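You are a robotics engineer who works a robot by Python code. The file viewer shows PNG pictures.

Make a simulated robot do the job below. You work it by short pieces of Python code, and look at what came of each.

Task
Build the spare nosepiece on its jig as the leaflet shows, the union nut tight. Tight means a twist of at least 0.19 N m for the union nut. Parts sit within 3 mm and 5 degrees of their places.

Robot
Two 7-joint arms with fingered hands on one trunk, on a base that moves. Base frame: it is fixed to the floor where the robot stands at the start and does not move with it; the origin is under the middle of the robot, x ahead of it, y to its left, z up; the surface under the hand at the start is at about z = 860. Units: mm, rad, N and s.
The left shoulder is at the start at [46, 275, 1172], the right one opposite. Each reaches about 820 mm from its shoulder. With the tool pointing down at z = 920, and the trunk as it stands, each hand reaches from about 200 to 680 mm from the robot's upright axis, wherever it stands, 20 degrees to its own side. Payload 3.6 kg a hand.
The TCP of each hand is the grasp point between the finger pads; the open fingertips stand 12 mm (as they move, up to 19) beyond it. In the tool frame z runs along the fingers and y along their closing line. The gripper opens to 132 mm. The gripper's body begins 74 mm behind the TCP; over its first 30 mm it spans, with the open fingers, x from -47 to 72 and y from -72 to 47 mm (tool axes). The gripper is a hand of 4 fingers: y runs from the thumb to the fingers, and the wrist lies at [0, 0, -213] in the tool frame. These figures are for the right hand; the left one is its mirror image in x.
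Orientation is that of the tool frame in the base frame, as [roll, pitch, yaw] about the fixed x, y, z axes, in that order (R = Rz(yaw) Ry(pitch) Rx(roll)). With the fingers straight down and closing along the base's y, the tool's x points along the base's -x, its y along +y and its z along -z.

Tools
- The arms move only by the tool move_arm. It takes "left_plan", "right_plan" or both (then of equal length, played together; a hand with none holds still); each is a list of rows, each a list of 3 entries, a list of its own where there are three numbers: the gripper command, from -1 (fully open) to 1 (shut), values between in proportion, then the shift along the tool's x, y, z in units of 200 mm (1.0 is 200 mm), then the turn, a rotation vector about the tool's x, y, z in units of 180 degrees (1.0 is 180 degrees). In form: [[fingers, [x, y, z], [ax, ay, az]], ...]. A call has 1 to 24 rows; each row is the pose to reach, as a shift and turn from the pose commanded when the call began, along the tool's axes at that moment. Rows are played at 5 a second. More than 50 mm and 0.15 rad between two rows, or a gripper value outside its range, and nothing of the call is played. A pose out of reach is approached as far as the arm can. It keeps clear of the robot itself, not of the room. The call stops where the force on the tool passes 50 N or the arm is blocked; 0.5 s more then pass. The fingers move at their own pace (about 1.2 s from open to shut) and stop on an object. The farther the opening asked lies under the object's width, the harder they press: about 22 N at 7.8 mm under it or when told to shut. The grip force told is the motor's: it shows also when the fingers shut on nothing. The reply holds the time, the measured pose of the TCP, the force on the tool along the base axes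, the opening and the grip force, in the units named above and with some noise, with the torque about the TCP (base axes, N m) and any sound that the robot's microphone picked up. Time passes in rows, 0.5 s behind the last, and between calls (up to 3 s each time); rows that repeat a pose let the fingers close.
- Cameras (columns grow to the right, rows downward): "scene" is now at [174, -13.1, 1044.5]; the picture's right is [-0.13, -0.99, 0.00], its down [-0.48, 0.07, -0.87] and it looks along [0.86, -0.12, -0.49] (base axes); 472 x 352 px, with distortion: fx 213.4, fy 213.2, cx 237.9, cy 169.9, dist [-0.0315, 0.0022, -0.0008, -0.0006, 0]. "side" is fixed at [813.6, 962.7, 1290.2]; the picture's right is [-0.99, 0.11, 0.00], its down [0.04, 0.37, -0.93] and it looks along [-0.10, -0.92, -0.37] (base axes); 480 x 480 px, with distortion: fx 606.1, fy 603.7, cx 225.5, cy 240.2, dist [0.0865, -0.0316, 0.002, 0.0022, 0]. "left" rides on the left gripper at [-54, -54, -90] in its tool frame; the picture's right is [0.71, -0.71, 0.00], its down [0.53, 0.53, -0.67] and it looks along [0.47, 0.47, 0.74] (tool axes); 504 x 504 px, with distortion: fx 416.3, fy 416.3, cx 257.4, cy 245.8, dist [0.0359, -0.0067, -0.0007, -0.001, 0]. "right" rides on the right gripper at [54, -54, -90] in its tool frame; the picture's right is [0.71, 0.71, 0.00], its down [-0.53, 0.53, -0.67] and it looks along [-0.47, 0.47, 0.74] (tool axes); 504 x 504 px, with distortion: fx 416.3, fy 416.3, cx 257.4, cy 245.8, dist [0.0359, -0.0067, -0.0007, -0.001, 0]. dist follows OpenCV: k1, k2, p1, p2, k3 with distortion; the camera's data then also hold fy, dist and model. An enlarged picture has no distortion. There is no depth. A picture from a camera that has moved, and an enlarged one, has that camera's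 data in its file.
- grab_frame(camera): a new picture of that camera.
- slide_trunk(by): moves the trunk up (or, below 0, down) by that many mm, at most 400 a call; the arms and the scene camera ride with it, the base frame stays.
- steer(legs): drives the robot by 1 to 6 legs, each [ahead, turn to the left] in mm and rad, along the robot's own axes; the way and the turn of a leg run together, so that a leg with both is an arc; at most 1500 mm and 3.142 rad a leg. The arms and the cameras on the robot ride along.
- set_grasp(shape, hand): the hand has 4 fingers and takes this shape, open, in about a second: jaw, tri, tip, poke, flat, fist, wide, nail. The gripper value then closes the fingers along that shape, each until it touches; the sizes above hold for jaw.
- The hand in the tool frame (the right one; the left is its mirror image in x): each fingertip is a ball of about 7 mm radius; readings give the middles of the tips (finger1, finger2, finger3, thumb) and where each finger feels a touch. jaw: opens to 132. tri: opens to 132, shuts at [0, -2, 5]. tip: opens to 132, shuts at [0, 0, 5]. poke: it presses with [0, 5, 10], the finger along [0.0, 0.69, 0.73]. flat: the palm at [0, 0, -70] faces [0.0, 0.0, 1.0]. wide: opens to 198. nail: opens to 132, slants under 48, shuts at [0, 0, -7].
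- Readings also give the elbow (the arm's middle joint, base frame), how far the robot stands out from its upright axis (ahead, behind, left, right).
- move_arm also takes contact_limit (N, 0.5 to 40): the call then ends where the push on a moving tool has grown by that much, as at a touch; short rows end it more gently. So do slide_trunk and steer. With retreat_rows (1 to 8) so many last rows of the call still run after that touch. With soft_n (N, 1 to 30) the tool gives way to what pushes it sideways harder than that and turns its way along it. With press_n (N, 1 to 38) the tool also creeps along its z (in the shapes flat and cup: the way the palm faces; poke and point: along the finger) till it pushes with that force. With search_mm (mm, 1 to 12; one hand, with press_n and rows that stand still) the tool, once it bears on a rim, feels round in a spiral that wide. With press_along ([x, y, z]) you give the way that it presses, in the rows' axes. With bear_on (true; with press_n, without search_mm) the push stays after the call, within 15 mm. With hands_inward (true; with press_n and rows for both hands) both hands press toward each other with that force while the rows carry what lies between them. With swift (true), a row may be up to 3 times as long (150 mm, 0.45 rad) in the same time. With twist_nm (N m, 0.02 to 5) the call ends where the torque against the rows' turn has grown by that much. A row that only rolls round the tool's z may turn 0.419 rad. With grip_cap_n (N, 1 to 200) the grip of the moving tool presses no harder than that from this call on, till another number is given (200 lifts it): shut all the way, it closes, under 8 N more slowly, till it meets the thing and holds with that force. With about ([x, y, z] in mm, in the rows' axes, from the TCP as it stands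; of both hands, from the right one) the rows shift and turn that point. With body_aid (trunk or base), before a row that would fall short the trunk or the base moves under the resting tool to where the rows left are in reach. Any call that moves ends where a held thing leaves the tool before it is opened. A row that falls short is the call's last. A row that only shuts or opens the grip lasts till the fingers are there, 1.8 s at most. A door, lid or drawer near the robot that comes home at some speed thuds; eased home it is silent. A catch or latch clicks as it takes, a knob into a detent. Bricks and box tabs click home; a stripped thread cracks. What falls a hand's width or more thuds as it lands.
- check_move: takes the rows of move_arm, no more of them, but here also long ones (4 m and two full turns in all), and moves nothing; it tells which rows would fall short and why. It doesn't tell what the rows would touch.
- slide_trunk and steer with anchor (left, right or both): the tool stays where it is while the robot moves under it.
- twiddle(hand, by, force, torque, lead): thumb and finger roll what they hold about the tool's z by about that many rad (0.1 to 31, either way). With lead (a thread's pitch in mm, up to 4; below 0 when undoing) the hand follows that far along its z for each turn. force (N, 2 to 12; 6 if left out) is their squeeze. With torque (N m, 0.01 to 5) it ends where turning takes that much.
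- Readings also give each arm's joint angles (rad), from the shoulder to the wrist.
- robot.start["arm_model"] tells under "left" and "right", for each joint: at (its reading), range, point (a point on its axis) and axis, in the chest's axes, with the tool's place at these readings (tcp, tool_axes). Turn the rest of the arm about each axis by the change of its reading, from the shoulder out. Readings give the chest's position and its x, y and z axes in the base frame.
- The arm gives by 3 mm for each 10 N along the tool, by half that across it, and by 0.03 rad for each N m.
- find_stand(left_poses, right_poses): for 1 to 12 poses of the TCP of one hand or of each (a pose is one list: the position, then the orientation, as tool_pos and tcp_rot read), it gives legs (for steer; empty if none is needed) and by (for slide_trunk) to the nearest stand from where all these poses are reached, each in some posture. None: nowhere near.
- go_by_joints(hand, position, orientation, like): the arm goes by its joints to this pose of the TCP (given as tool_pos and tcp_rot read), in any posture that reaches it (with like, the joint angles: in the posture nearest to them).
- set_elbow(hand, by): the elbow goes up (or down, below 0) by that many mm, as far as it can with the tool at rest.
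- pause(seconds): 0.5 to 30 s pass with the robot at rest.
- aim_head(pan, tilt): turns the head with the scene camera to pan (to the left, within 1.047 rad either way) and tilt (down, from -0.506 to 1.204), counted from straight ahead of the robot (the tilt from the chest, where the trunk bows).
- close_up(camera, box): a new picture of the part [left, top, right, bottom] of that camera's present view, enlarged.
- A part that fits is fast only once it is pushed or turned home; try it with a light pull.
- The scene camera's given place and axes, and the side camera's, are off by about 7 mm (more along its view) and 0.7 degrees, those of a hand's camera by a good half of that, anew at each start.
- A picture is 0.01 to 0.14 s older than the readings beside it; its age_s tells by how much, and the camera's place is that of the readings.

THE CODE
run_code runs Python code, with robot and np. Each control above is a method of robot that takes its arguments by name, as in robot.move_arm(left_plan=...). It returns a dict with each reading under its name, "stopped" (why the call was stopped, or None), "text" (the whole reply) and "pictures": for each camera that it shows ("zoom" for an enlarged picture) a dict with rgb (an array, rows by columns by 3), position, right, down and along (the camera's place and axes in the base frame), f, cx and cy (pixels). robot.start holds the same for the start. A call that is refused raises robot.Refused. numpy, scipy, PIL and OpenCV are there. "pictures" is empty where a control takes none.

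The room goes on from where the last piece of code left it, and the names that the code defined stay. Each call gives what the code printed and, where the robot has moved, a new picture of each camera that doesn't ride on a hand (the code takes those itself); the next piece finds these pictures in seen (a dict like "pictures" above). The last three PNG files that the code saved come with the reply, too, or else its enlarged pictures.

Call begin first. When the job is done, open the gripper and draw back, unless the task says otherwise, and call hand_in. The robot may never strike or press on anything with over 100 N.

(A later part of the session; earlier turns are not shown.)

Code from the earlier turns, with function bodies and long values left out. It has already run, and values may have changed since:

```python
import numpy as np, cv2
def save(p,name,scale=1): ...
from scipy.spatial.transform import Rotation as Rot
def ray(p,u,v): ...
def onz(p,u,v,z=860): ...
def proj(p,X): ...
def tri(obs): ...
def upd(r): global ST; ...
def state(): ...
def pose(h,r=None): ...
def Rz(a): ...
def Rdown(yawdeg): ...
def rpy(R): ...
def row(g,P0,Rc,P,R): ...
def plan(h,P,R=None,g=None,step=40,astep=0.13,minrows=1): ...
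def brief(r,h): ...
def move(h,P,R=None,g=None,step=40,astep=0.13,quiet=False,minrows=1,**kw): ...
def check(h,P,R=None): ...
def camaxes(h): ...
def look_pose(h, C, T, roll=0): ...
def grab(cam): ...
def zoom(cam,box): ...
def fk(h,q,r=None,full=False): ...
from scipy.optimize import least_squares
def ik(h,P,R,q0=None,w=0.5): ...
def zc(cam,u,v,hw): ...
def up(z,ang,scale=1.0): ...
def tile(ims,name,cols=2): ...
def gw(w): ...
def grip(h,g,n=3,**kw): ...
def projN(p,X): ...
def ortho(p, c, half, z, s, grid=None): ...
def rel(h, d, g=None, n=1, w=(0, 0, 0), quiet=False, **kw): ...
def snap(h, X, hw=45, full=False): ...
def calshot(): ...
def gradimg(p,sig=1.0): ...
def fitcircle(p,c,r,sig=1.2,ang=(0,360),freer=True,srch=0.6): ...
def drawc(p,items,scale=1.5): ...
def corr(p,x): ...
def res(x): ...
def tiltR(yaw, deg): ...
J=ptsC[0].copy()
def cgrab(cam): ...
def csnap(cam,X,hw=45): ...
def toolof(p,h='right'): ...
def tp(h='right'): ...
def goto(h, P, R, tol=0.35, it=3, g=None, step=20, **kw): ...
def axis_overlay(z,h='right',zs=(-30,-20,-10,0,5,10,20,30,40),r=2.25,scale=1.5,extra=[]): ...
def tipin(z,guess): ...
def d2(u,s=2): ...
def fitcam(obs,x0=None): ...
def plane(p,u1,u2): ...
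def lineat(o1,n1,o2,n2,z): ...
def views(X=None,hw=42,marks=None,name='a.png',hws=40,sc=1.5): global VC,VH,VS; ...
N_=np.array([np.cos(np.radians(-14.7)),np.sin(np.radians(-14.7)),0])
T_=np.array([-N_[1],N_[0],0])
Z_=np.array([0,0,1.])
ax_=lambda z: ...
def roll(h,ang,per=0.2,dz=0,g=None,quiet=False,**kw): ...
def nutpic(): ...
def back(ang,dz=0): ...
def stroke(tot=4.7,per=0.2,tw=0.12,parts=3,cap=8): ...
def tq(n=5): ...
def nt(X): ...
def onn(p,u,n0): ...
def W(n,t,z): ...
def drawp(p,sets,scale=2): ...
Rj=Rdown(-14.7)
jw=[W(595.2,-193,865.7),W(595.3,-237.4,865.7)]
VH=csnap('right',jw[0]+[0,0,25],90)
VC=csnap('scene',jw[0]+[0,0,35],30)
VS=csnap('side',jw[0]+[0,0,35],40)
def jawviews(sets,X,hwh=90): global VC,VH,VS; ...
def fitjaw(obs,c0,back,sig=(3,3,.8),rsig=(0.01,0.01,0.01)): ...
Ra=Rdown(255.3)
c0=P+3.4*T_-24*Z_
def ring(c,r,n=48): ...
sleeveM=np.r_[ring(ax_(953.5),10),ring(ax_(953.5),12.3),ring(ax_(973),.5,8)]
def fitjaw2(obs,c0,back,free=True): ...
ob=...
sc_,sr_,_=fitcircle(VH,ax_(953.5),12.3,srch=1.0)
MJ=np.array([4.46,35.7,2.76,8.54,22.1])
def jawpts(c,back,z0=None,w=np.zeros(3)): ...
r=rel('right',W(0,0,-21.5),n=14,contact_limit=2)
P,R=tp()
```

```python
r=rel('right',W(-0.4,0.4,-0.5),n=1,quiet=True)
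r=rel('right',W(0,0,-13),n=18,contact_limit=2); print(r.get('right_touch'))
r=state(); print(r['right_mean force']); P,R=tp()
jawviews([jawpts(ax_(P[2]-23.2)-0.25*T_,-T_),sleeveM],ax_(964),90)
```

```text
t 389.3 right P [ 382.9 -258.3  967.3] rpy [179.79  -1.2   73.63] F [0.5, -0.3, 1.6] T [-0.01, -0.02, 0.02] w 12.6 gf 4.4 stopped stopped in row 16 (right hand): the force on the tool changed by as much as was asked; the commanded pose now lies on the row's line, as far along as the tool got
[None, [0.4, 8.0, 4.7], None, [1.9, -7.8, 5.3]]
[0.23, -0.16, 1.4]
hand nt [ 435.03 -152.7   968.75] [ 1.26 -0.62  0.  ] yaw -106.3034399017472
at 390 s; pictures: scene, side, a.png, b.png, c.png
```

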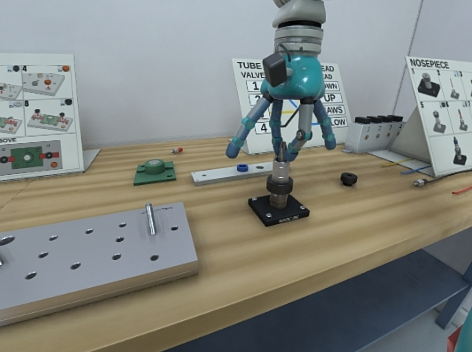

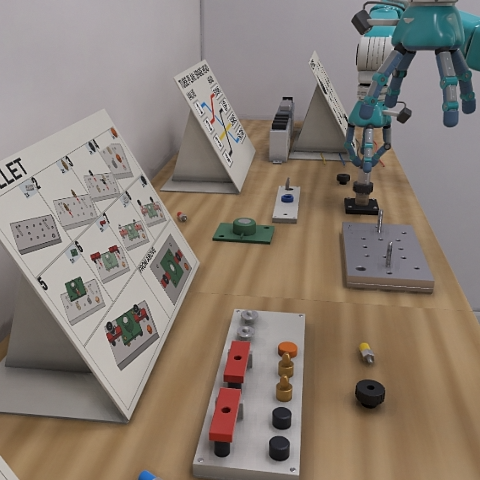

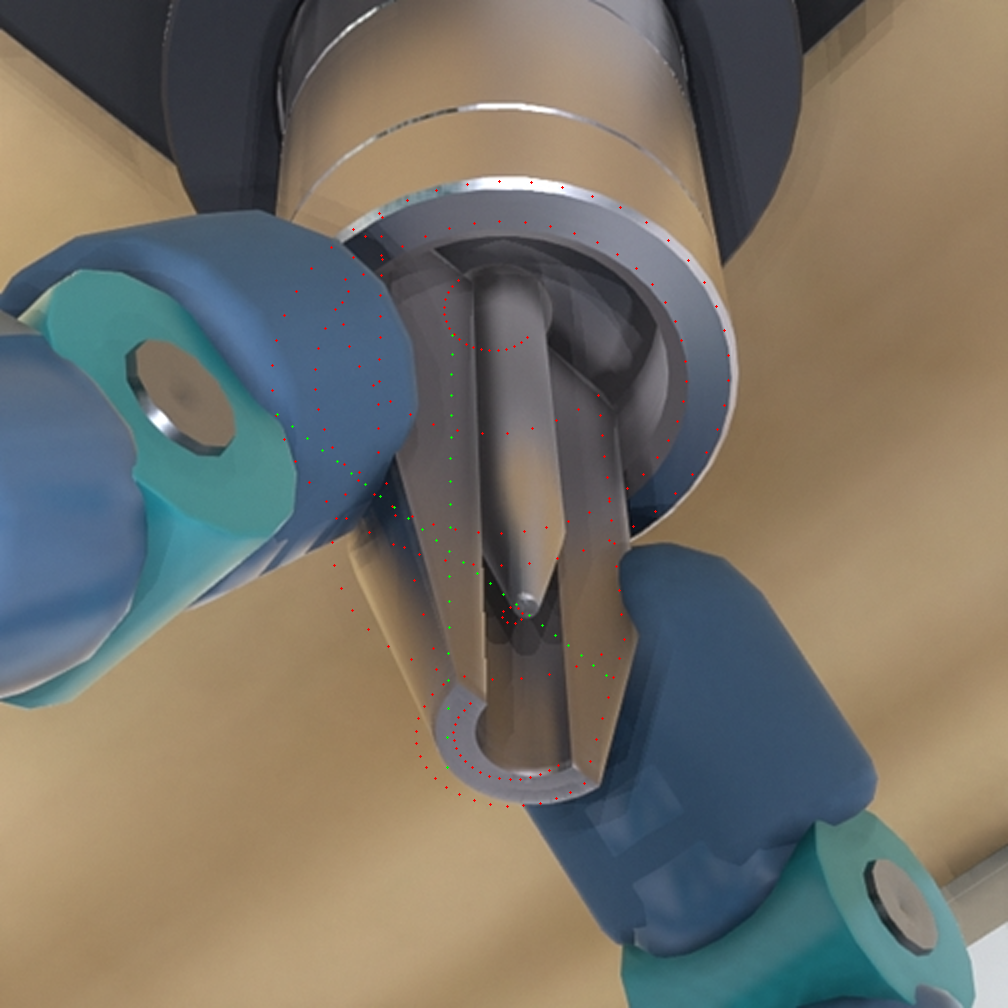

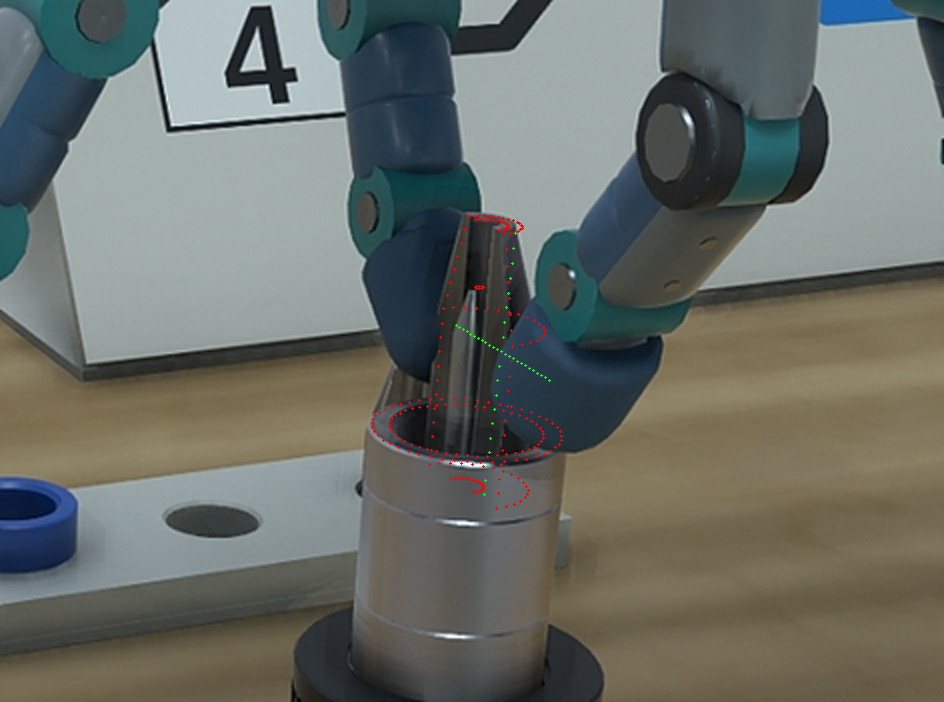

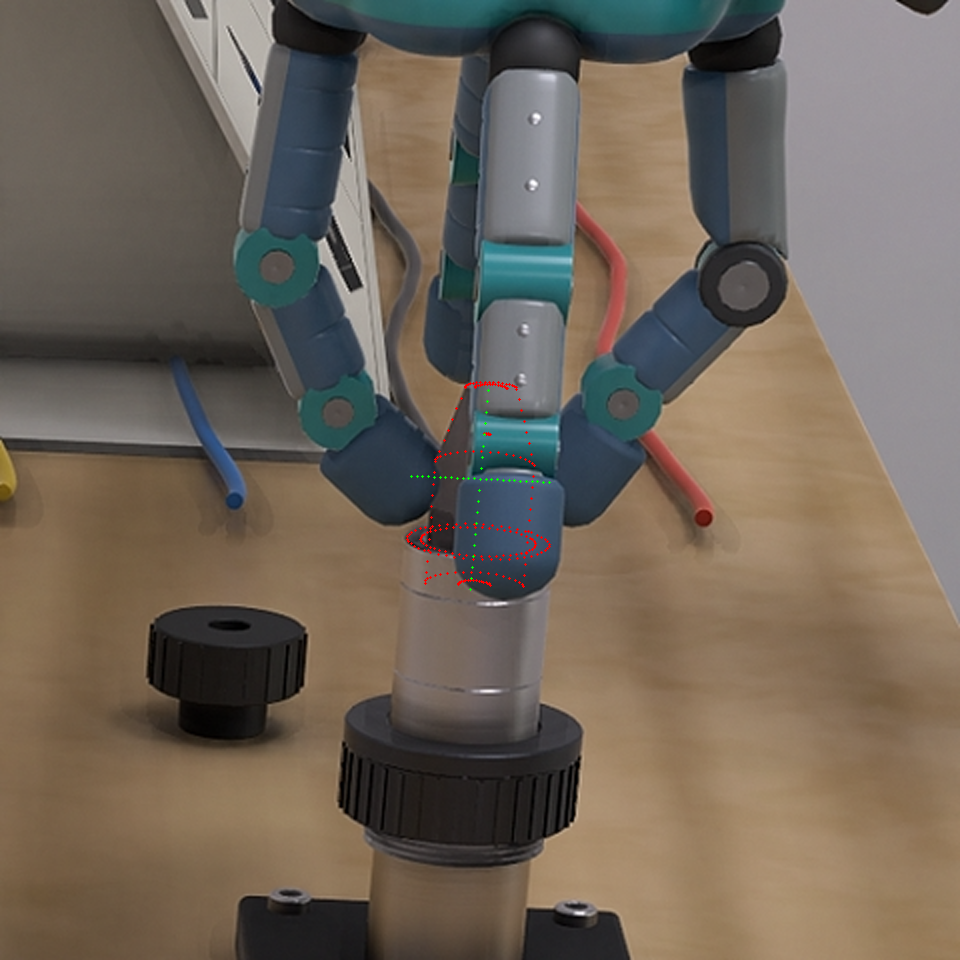

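```python
r=grip('right',gw(30),n=2)
r=rel('right',W(0,0,36),n=6,quiet=True)
jawviews([jawpts(ax_(945.5)-0.25*T_,-T_),sleeveM],ax_(964),70)
```

```text
t 391.4 right P [ 382.8 -258.3  966.8] rpy [179.79  -1.2   73.63] F [-0.2, 0.3, 0.1] T [0.01, 0.02, -0.03] w 29.9 gf 0.1 stopped None
hand nt [ 434.62 -153.68 1004.52] [ 1.15 -0.53  0.  ] yaw -106.4051514082101
at 393 s; pictures: scene, side, a.png, b.png, c.png
```

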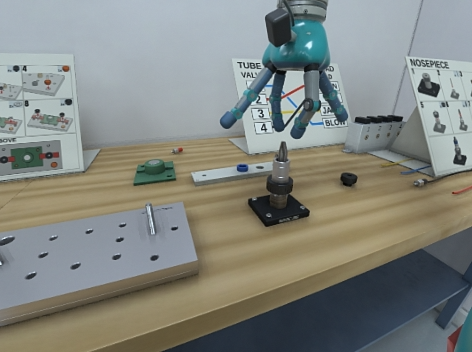

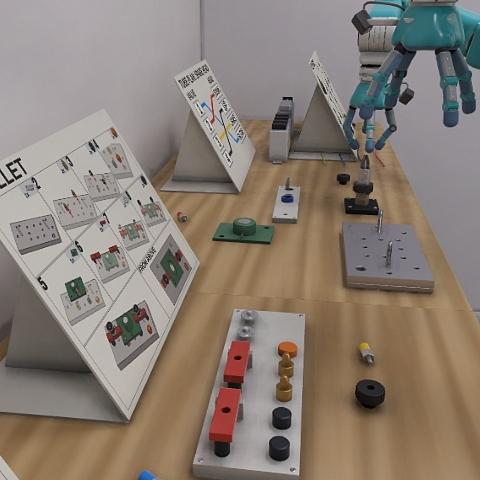

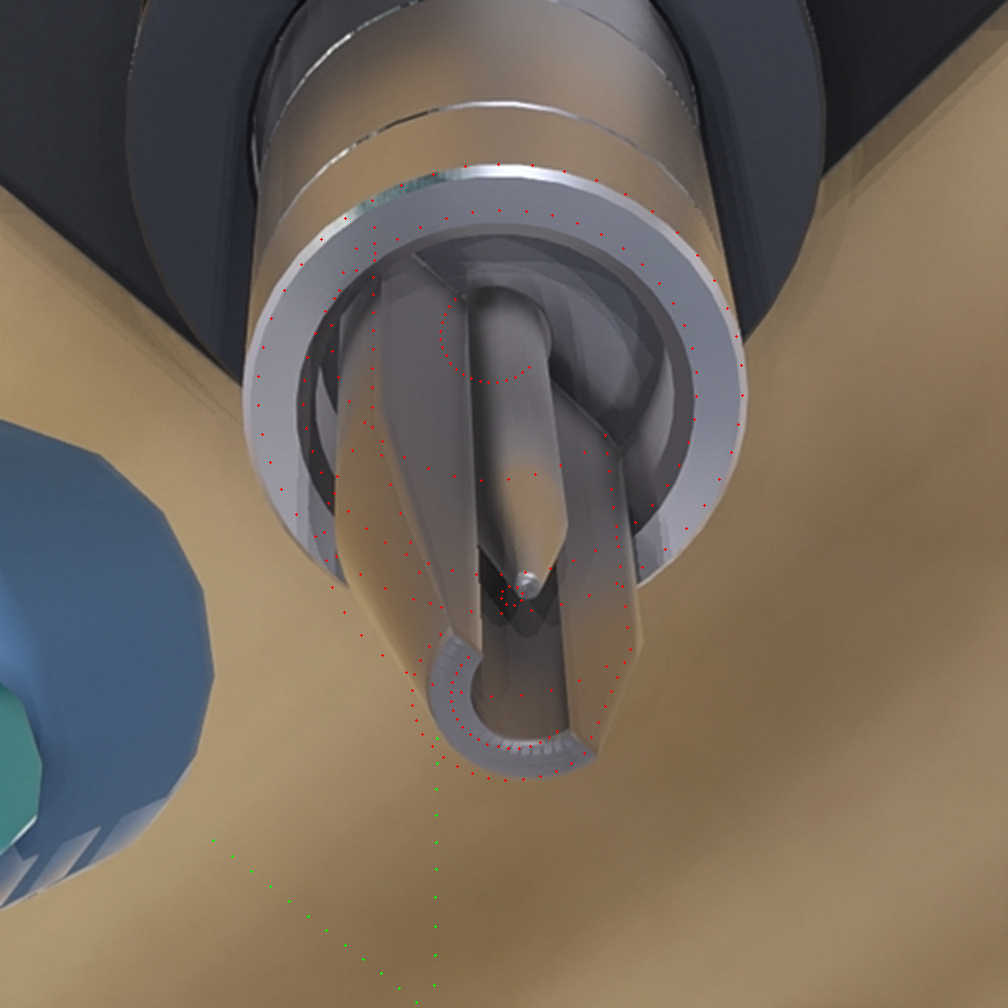

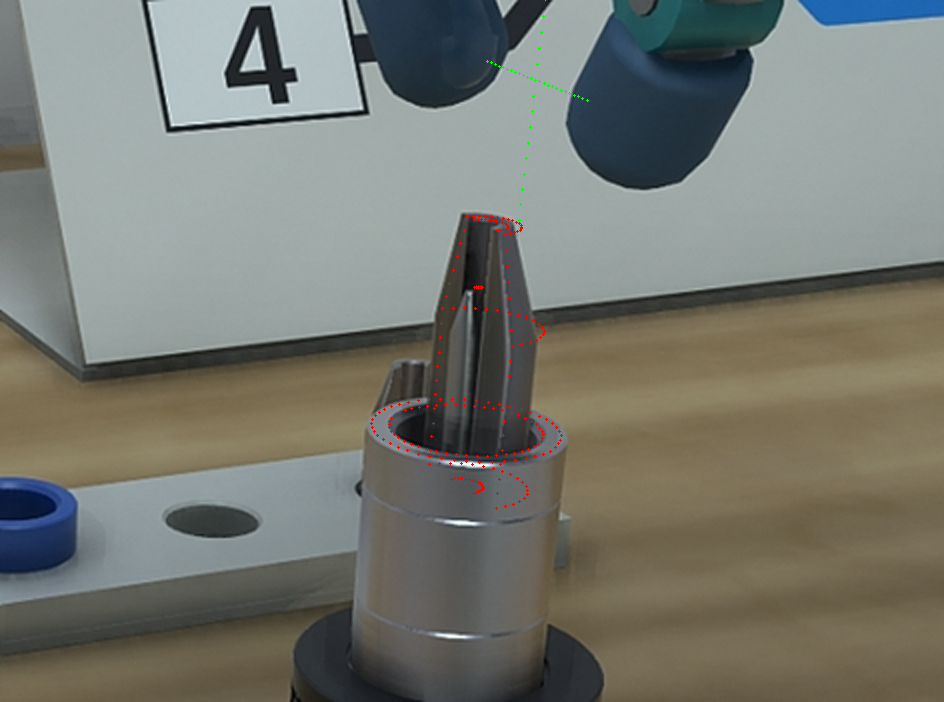

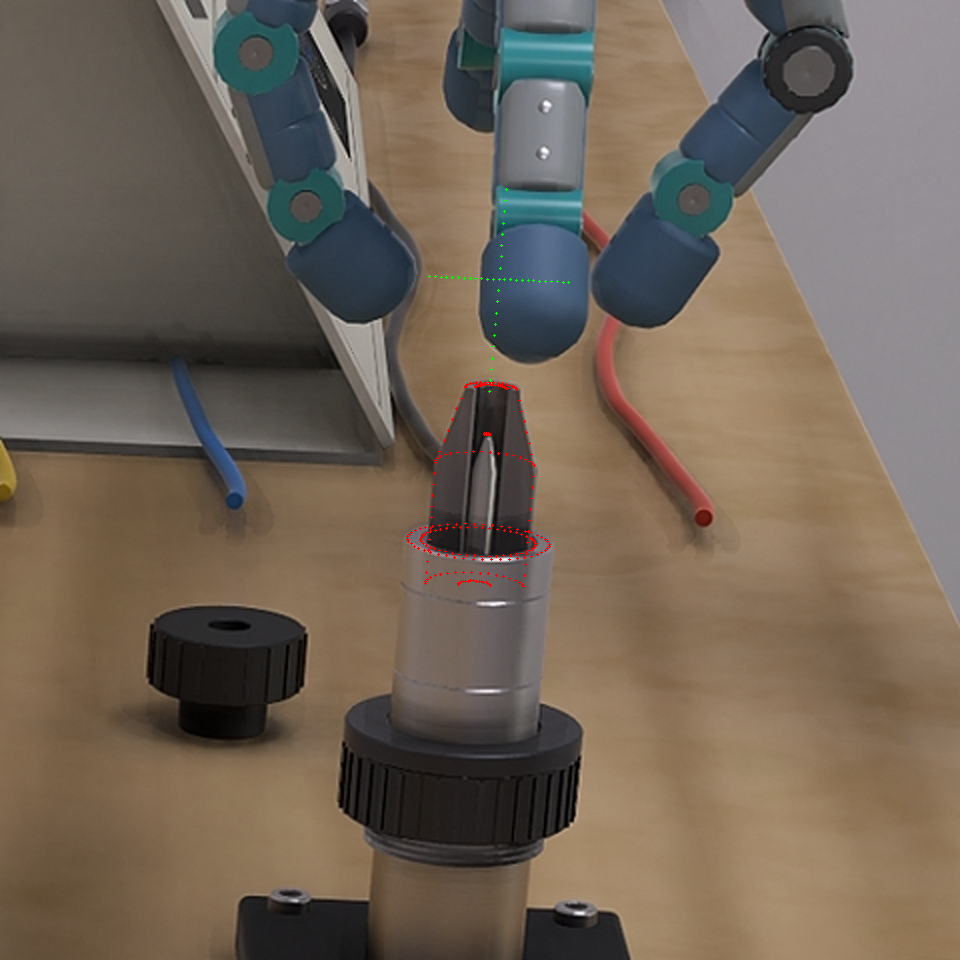

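```python
r=rel('right',W(0,0,22),n=2,quiet=True)
r=move('right',W(500,-185,1026),Rdown(150),step=25,quiet=True)
r=move('right',W(560,-220,1020),Rdown(50),step=25,quiet=True)
r=move('right',W(598.6,-237.4,990),Rj,g=gw(25),step=25,quiet=True)
P,R=tp(); r=rel('right',W(598.6,-237.4,915)-P,n=8,w=np.degrees(Rot.from_matrix(Rj@R.T).as_rotvec()),contact_limit=3); print(r['right_joint angles'],r['right_elbow'],r['right_fingertips'])
jw[1][2]=864.7
jawviews([jawpts(jw[1],N_)],jw[1]+[0,0,22],100)
```

```text
t 406.4 right P [ 516.2 -381.9  914.7] rpy [-179.91    0.06  165.41] F [0.1, 0.0, -0.1] T [0.0, 0.0, -0.02] w 24.1 gf 0.1 stopped None
[1.511, 1.492, -1.775, 1.689, -1.354, 1.159, 2.379] [276.9, -497.7, 1236.5] [[96.3, 0.1, -8.4], [0.9, 18.9, 5.1], [-96.2, -0.4, -10.4], [-0.5, -19.5, 4.7]]
hand nt [ 598.29 -238.07  915.63] [-0.08  0.02  0.  ] yaw -14.526116518103606
at 406 s; pictures: scene, side, a.png, b.png, c.png
```

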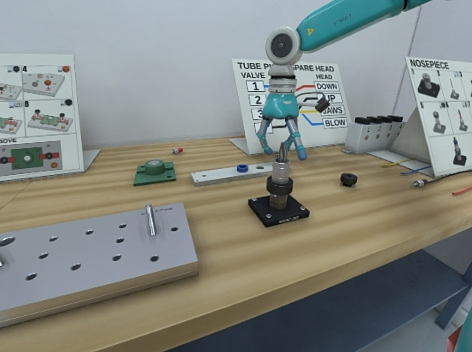

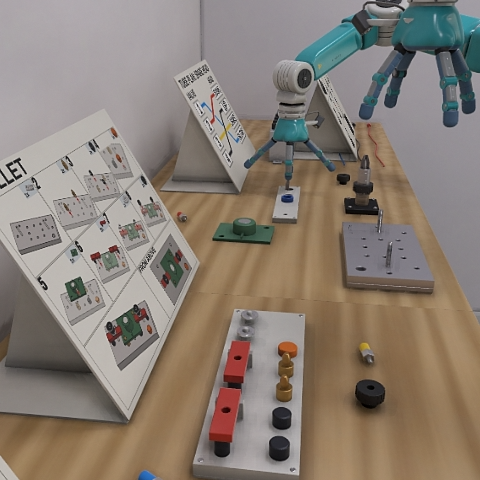

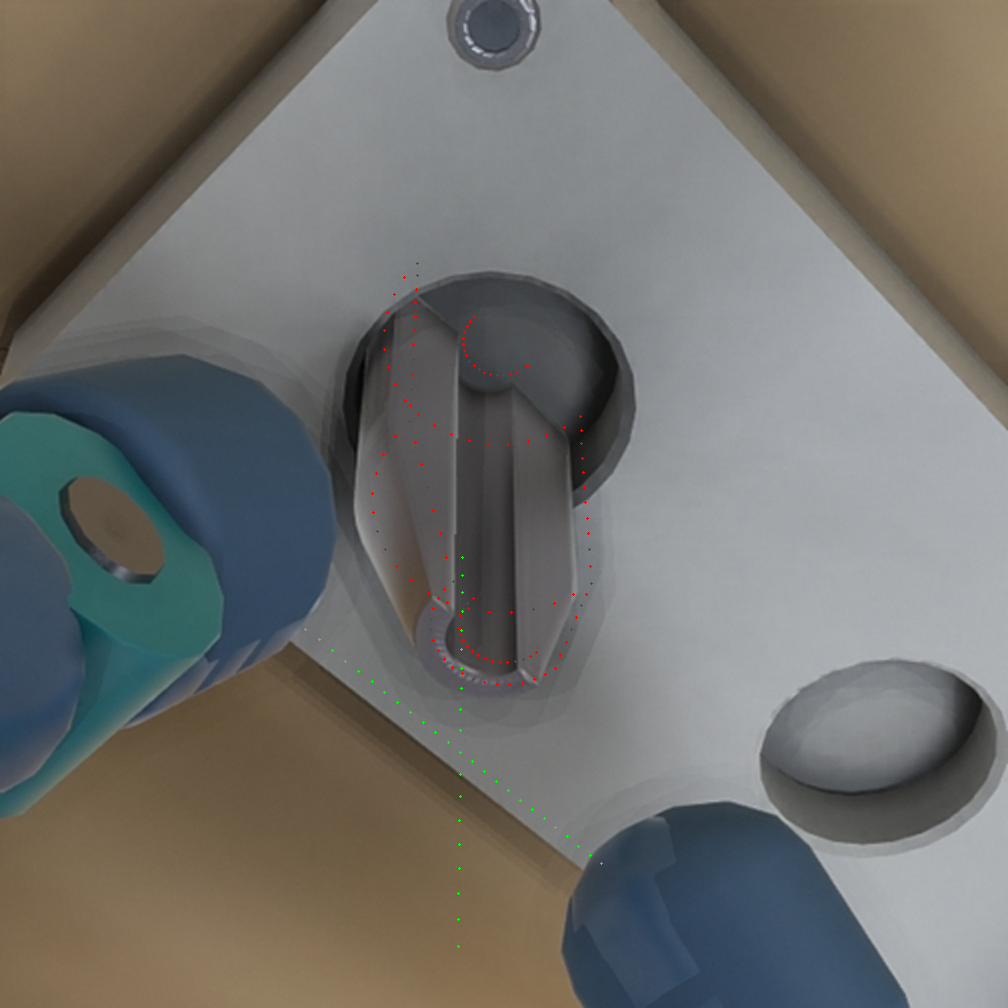

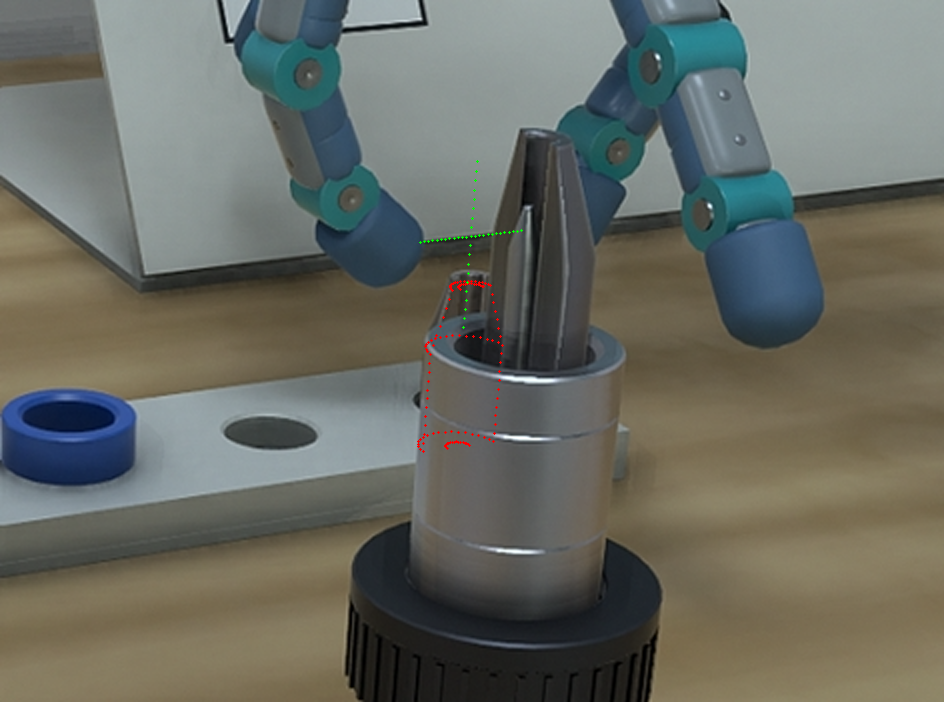

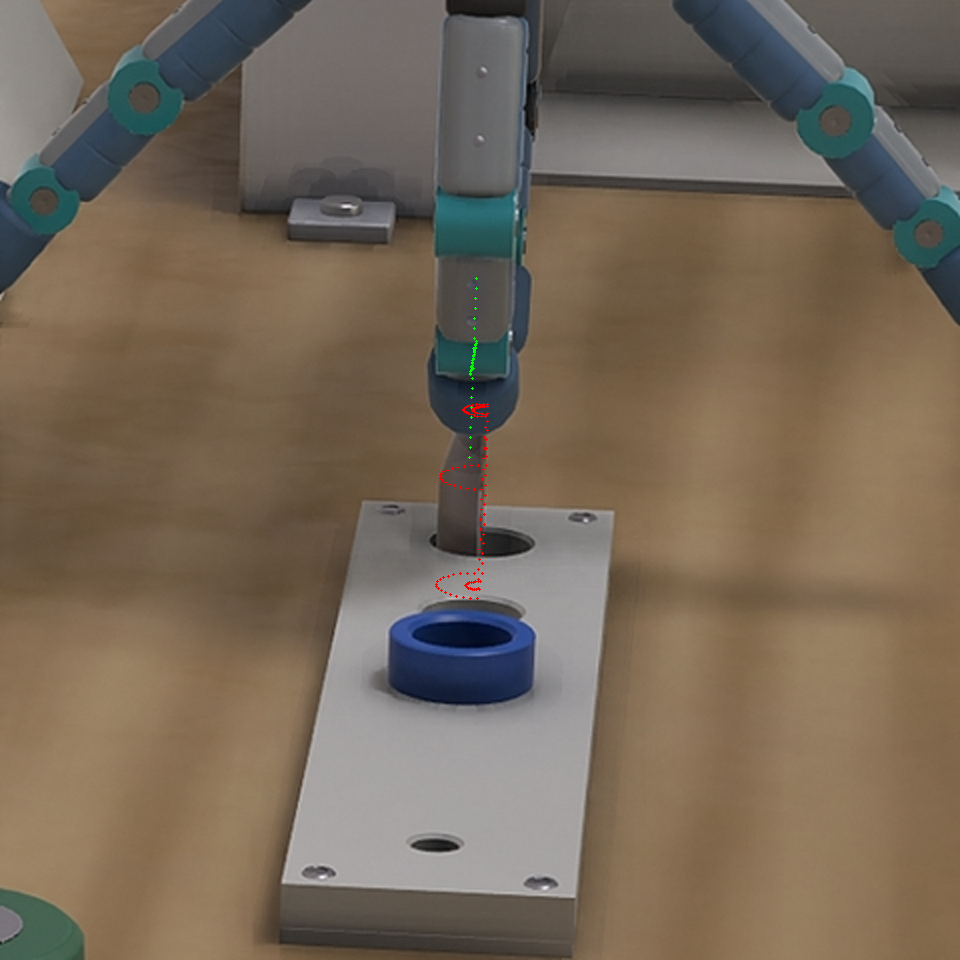

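```python
r=rel('right',W(1.2,0.2,-12),n=5,contact_limit=2)
r=rel('right',W(0,0,-14),n=8,contact_limit=2)
jawviews([jawpts(jw[1],N_)],jw[1]+[0,0,22],100)
```

```text
t 407.7 right P [ 519.3 -382.1  902. ] rpy [-179.91   -0.06  165.41] F [0.0, 0.1, -0.6] T [0.03, -0.02, 0.03] w 24.1 gf 0.1 stopped None
t 409.6 right P [ 518.8 -381.3  887.6] rpy [-179.91    0.06  165.41] F [0.2, -0.1, -0.8] T [0.01, 0.0, 0.0] w 24.1 gf 0.0 stopped None
hand nt [ 598.89 -237.53  889.69] [-0.02  0.08 -0.  ] yaw -14.556285469099606
at 410 s; pictures: scene, side, a.png, b.png, c.png
```

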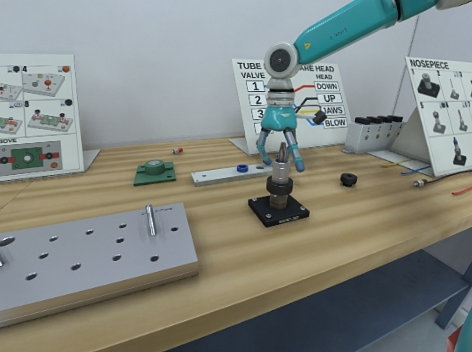

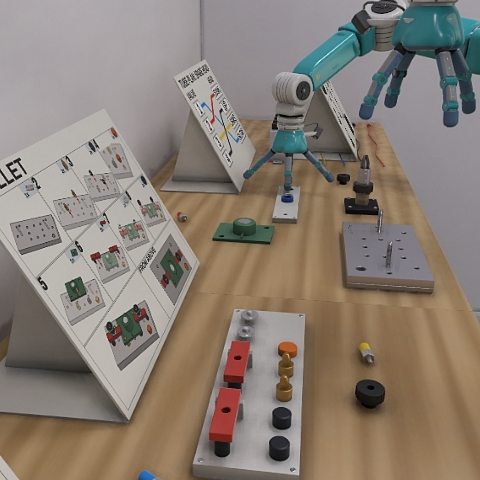

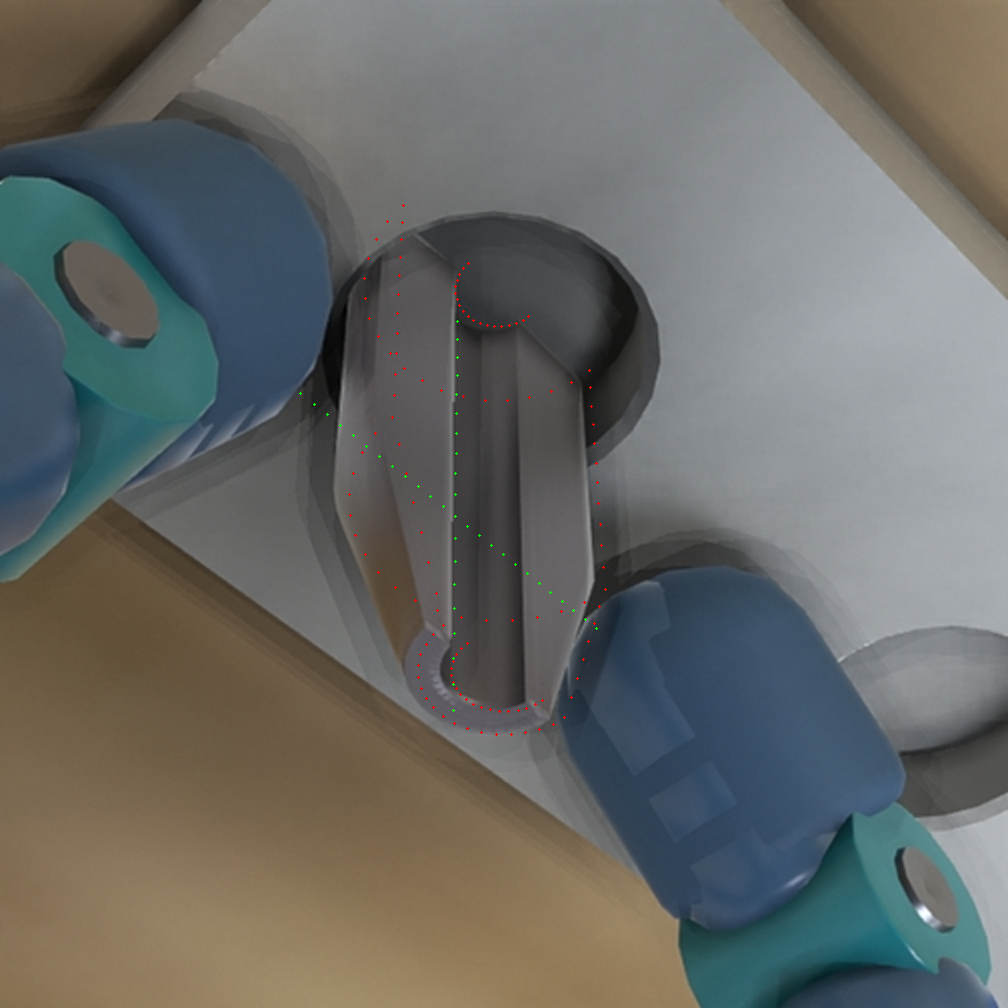

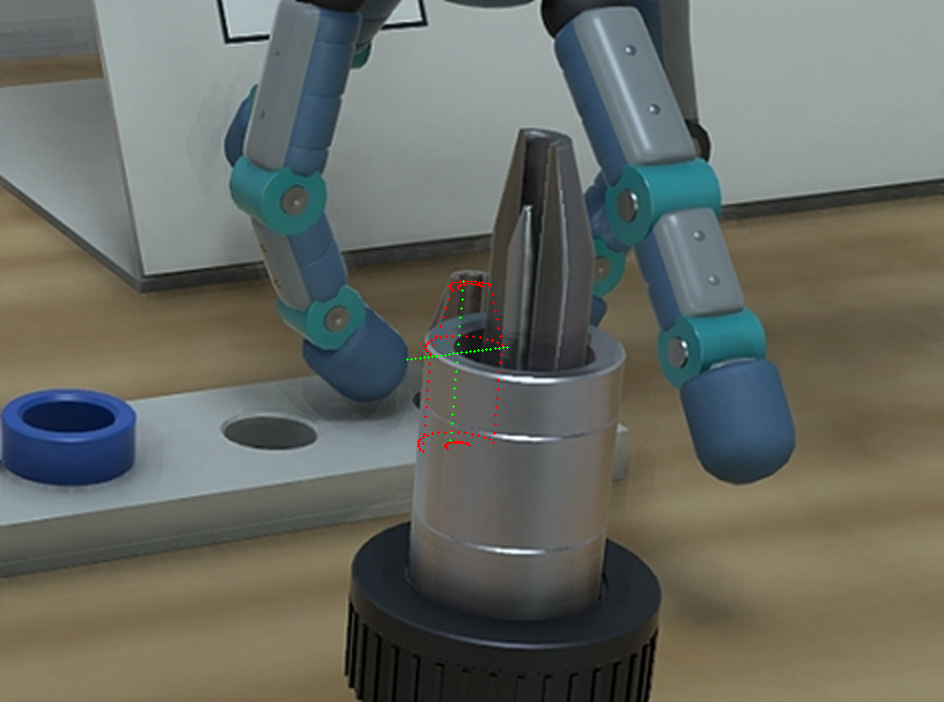

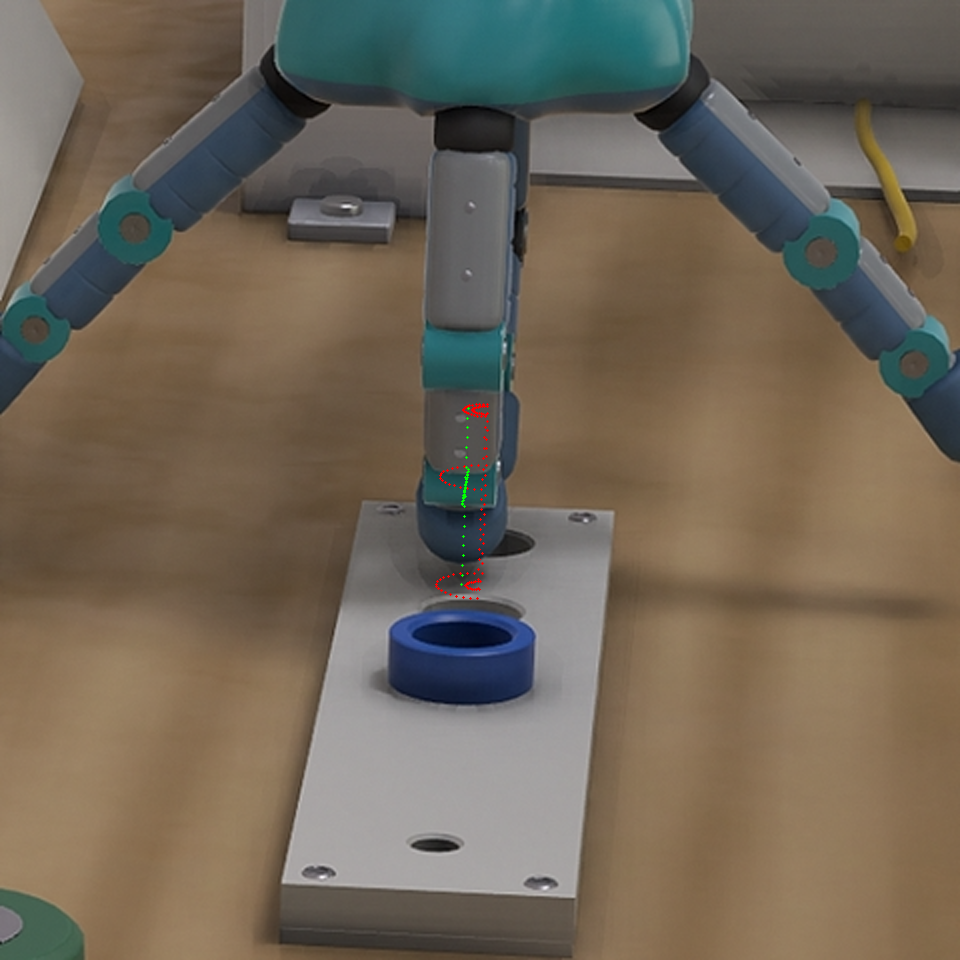

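```python
r=rel('right',W(0.3,-0.2,-0.5),quiet=True)
r=grip('right',1,n=8,grip_cap_n=4); print(r.get('right_touch'),r['right_fingertips'])
r=rel('right',12*Z_,n=6,contact_limit=4)
r=rel('right',30*Z_,n=5); print(r.get('right_touch'),r['right_fingertips'])
if r['right_grip_width']>10:
    Rb=Rdown(75.3)
    r=move('right',W(560,-215,1030),Rj,step=20,quiet=True)
    r=move('right',W(490,-175,1030),Rb,step=20,quiet=True)
    r=move('right',ax_(1030)+5*T_,Rb,step=15,quiet=True)
    P,R=tp(); r=rel('right',ax_(1012)+5*T_-P,n=5,w=np.degrees(Rot.from_matrix(Rb@R.T).as_rotvec()),contact_limit=2); print(r.get('right_touch'),r['right_joint angles'])
P,R=tp(); c0=P-3.4*T_-23.7*Z_
jawviews([jawpts(c0,T_),sleeveM],ax_(988),110)
```

```text
t 412.5 right P [ 521.3 -381.3  887.6] rpy [-179.91   -0.06  165.41] F [-0.1, -0.4, 0.8] T [0.0, 0.02, -0.03] w 7.4 gf 3.6 stopped None
[None, [1.2, 7.9, 5.7], None, [1.9, -8.2, 6.6]] [[83.2, 0.1, 0.4], [0.5, 12.4, 6.0], [-83.1, 0.1, -0.4], [0.1, -12.0, 5.8]]
t 414.2 right P [ 520.2 -382.6  899.8] rpy [179.97   0.06 165.41] F [0.3, 0.8, 0.2] T [0.02, 0.01, 0.01] w 7.4 gf 3.7 stopped None
t 415.7 right P [ 518.9 -382.5  929.8] rpy [-179.91   -0.06  165.41] F [0.2, -0.6, 0.1] T [-0.02, 0.03, 0.0] w 7.4 gf 4.0 stopped None
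[None, [0.6, 7.9, 6.4], None, [1.3, -7.6, 6.3]] [[83.2, 0.1, 0.4], [0.5, 12.4, 6.0], [-83.1, 0.1, -0.4], [0.1, -12.0, 5.8]]
hand nt [ 599.19 -238.95  931.28] [-0.05  0.16 -0.  ] yaw -14.640825566185342
at 416 s; pictures: scene, side, a.png, b.png, c.png
```

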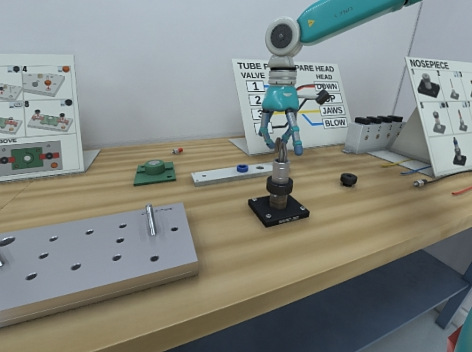

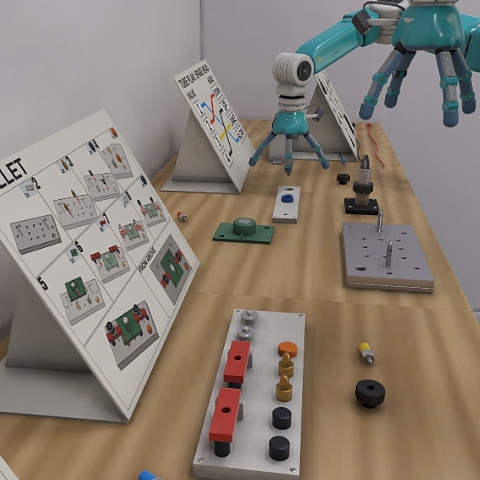

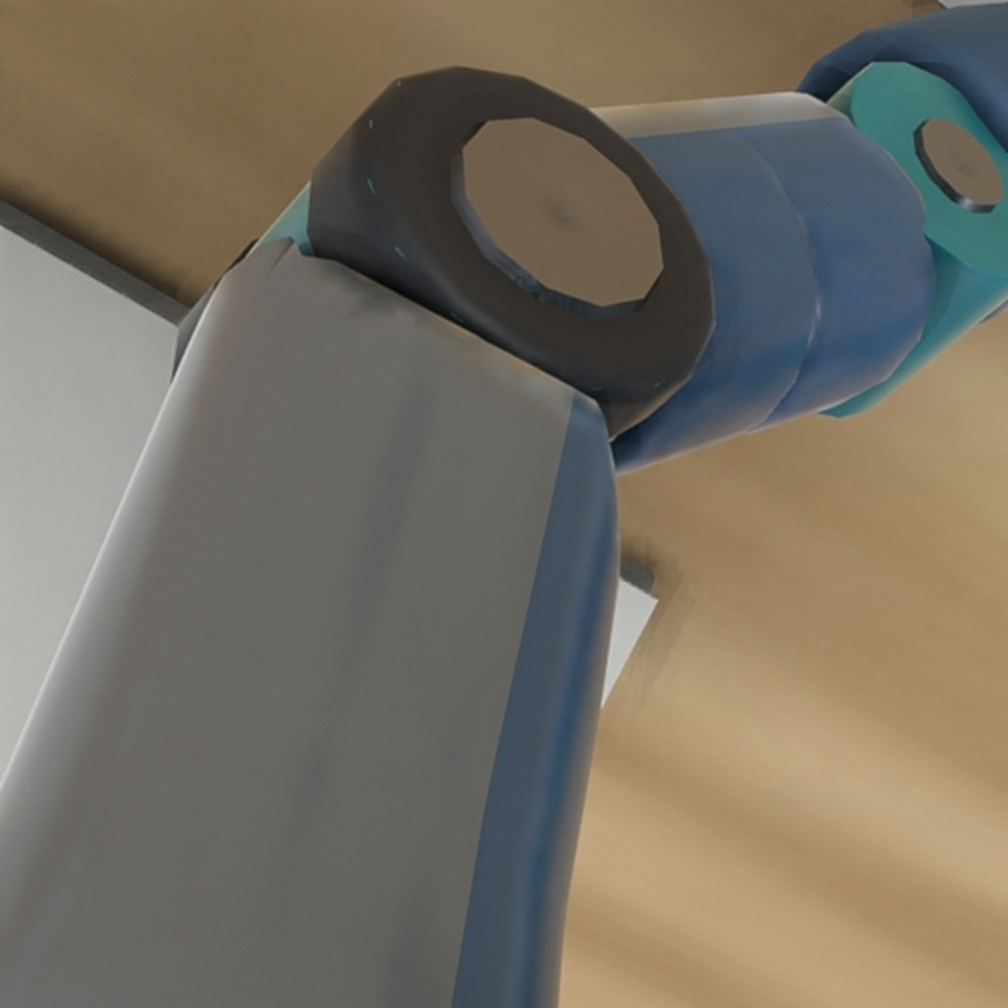

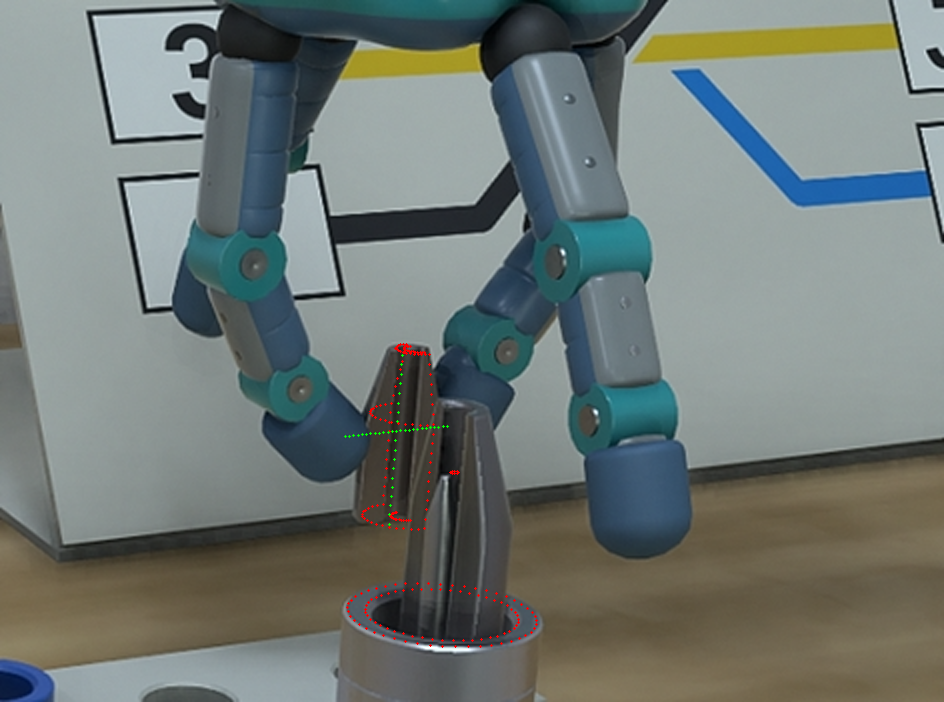

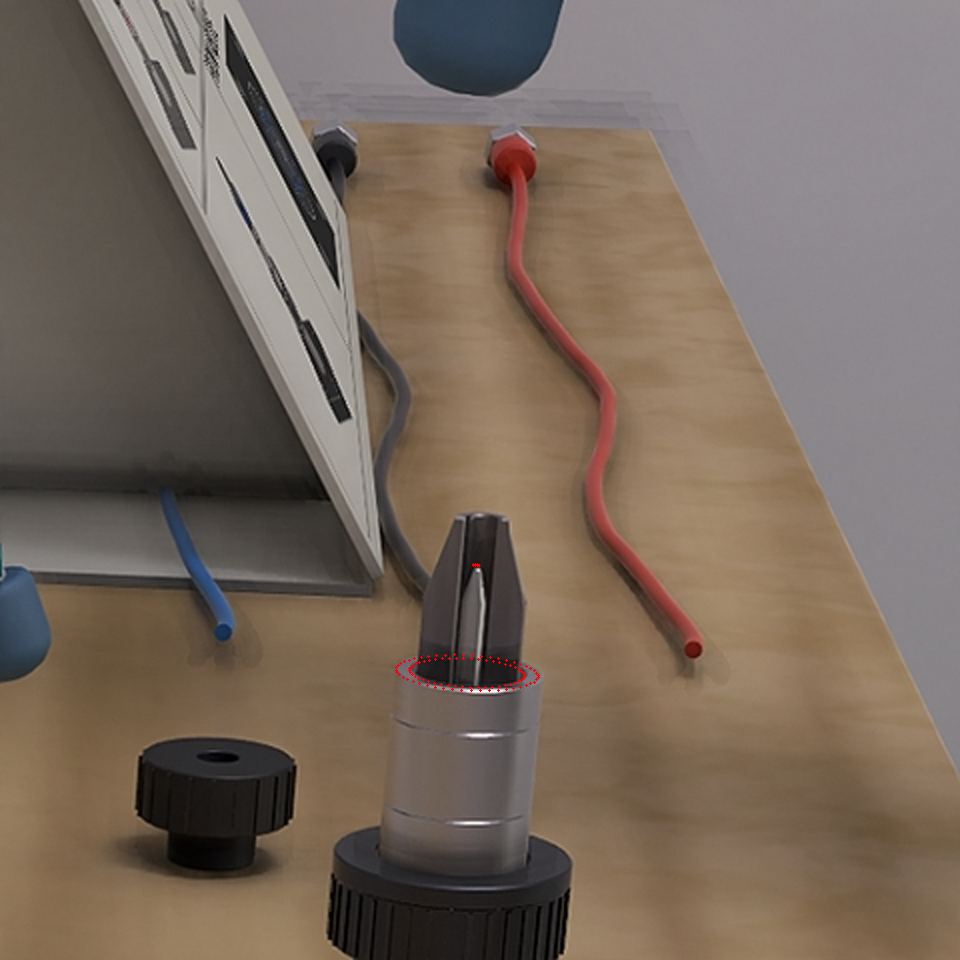

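```python
r=state(); print(r['right_grip_width'],r.get('right_touch'),r['right_fingertips'])
P,R=tp(); c0=P+W(-3.4,0.3,-23.7)
jawviews([jawpts(c0,N_)],c0+[0,0,17],90)
```

```text
8.0 [None, [1.2, 6.8, 5.6], None, [2.4, -7.7, 5.9]] [[83.2, 0.1, 0.4], [0.5, 12.4, 6.0], [-83.1, 0.1, -0.4], [0.1, -12.0, 5.8]]
hand nt [ 598.55 -237.03  930.78] [-0.06  0.07 -0.  ] yaw -14.526807397342807
at 416 s; pictures: scene, side, a.png, b.png, c.png
```

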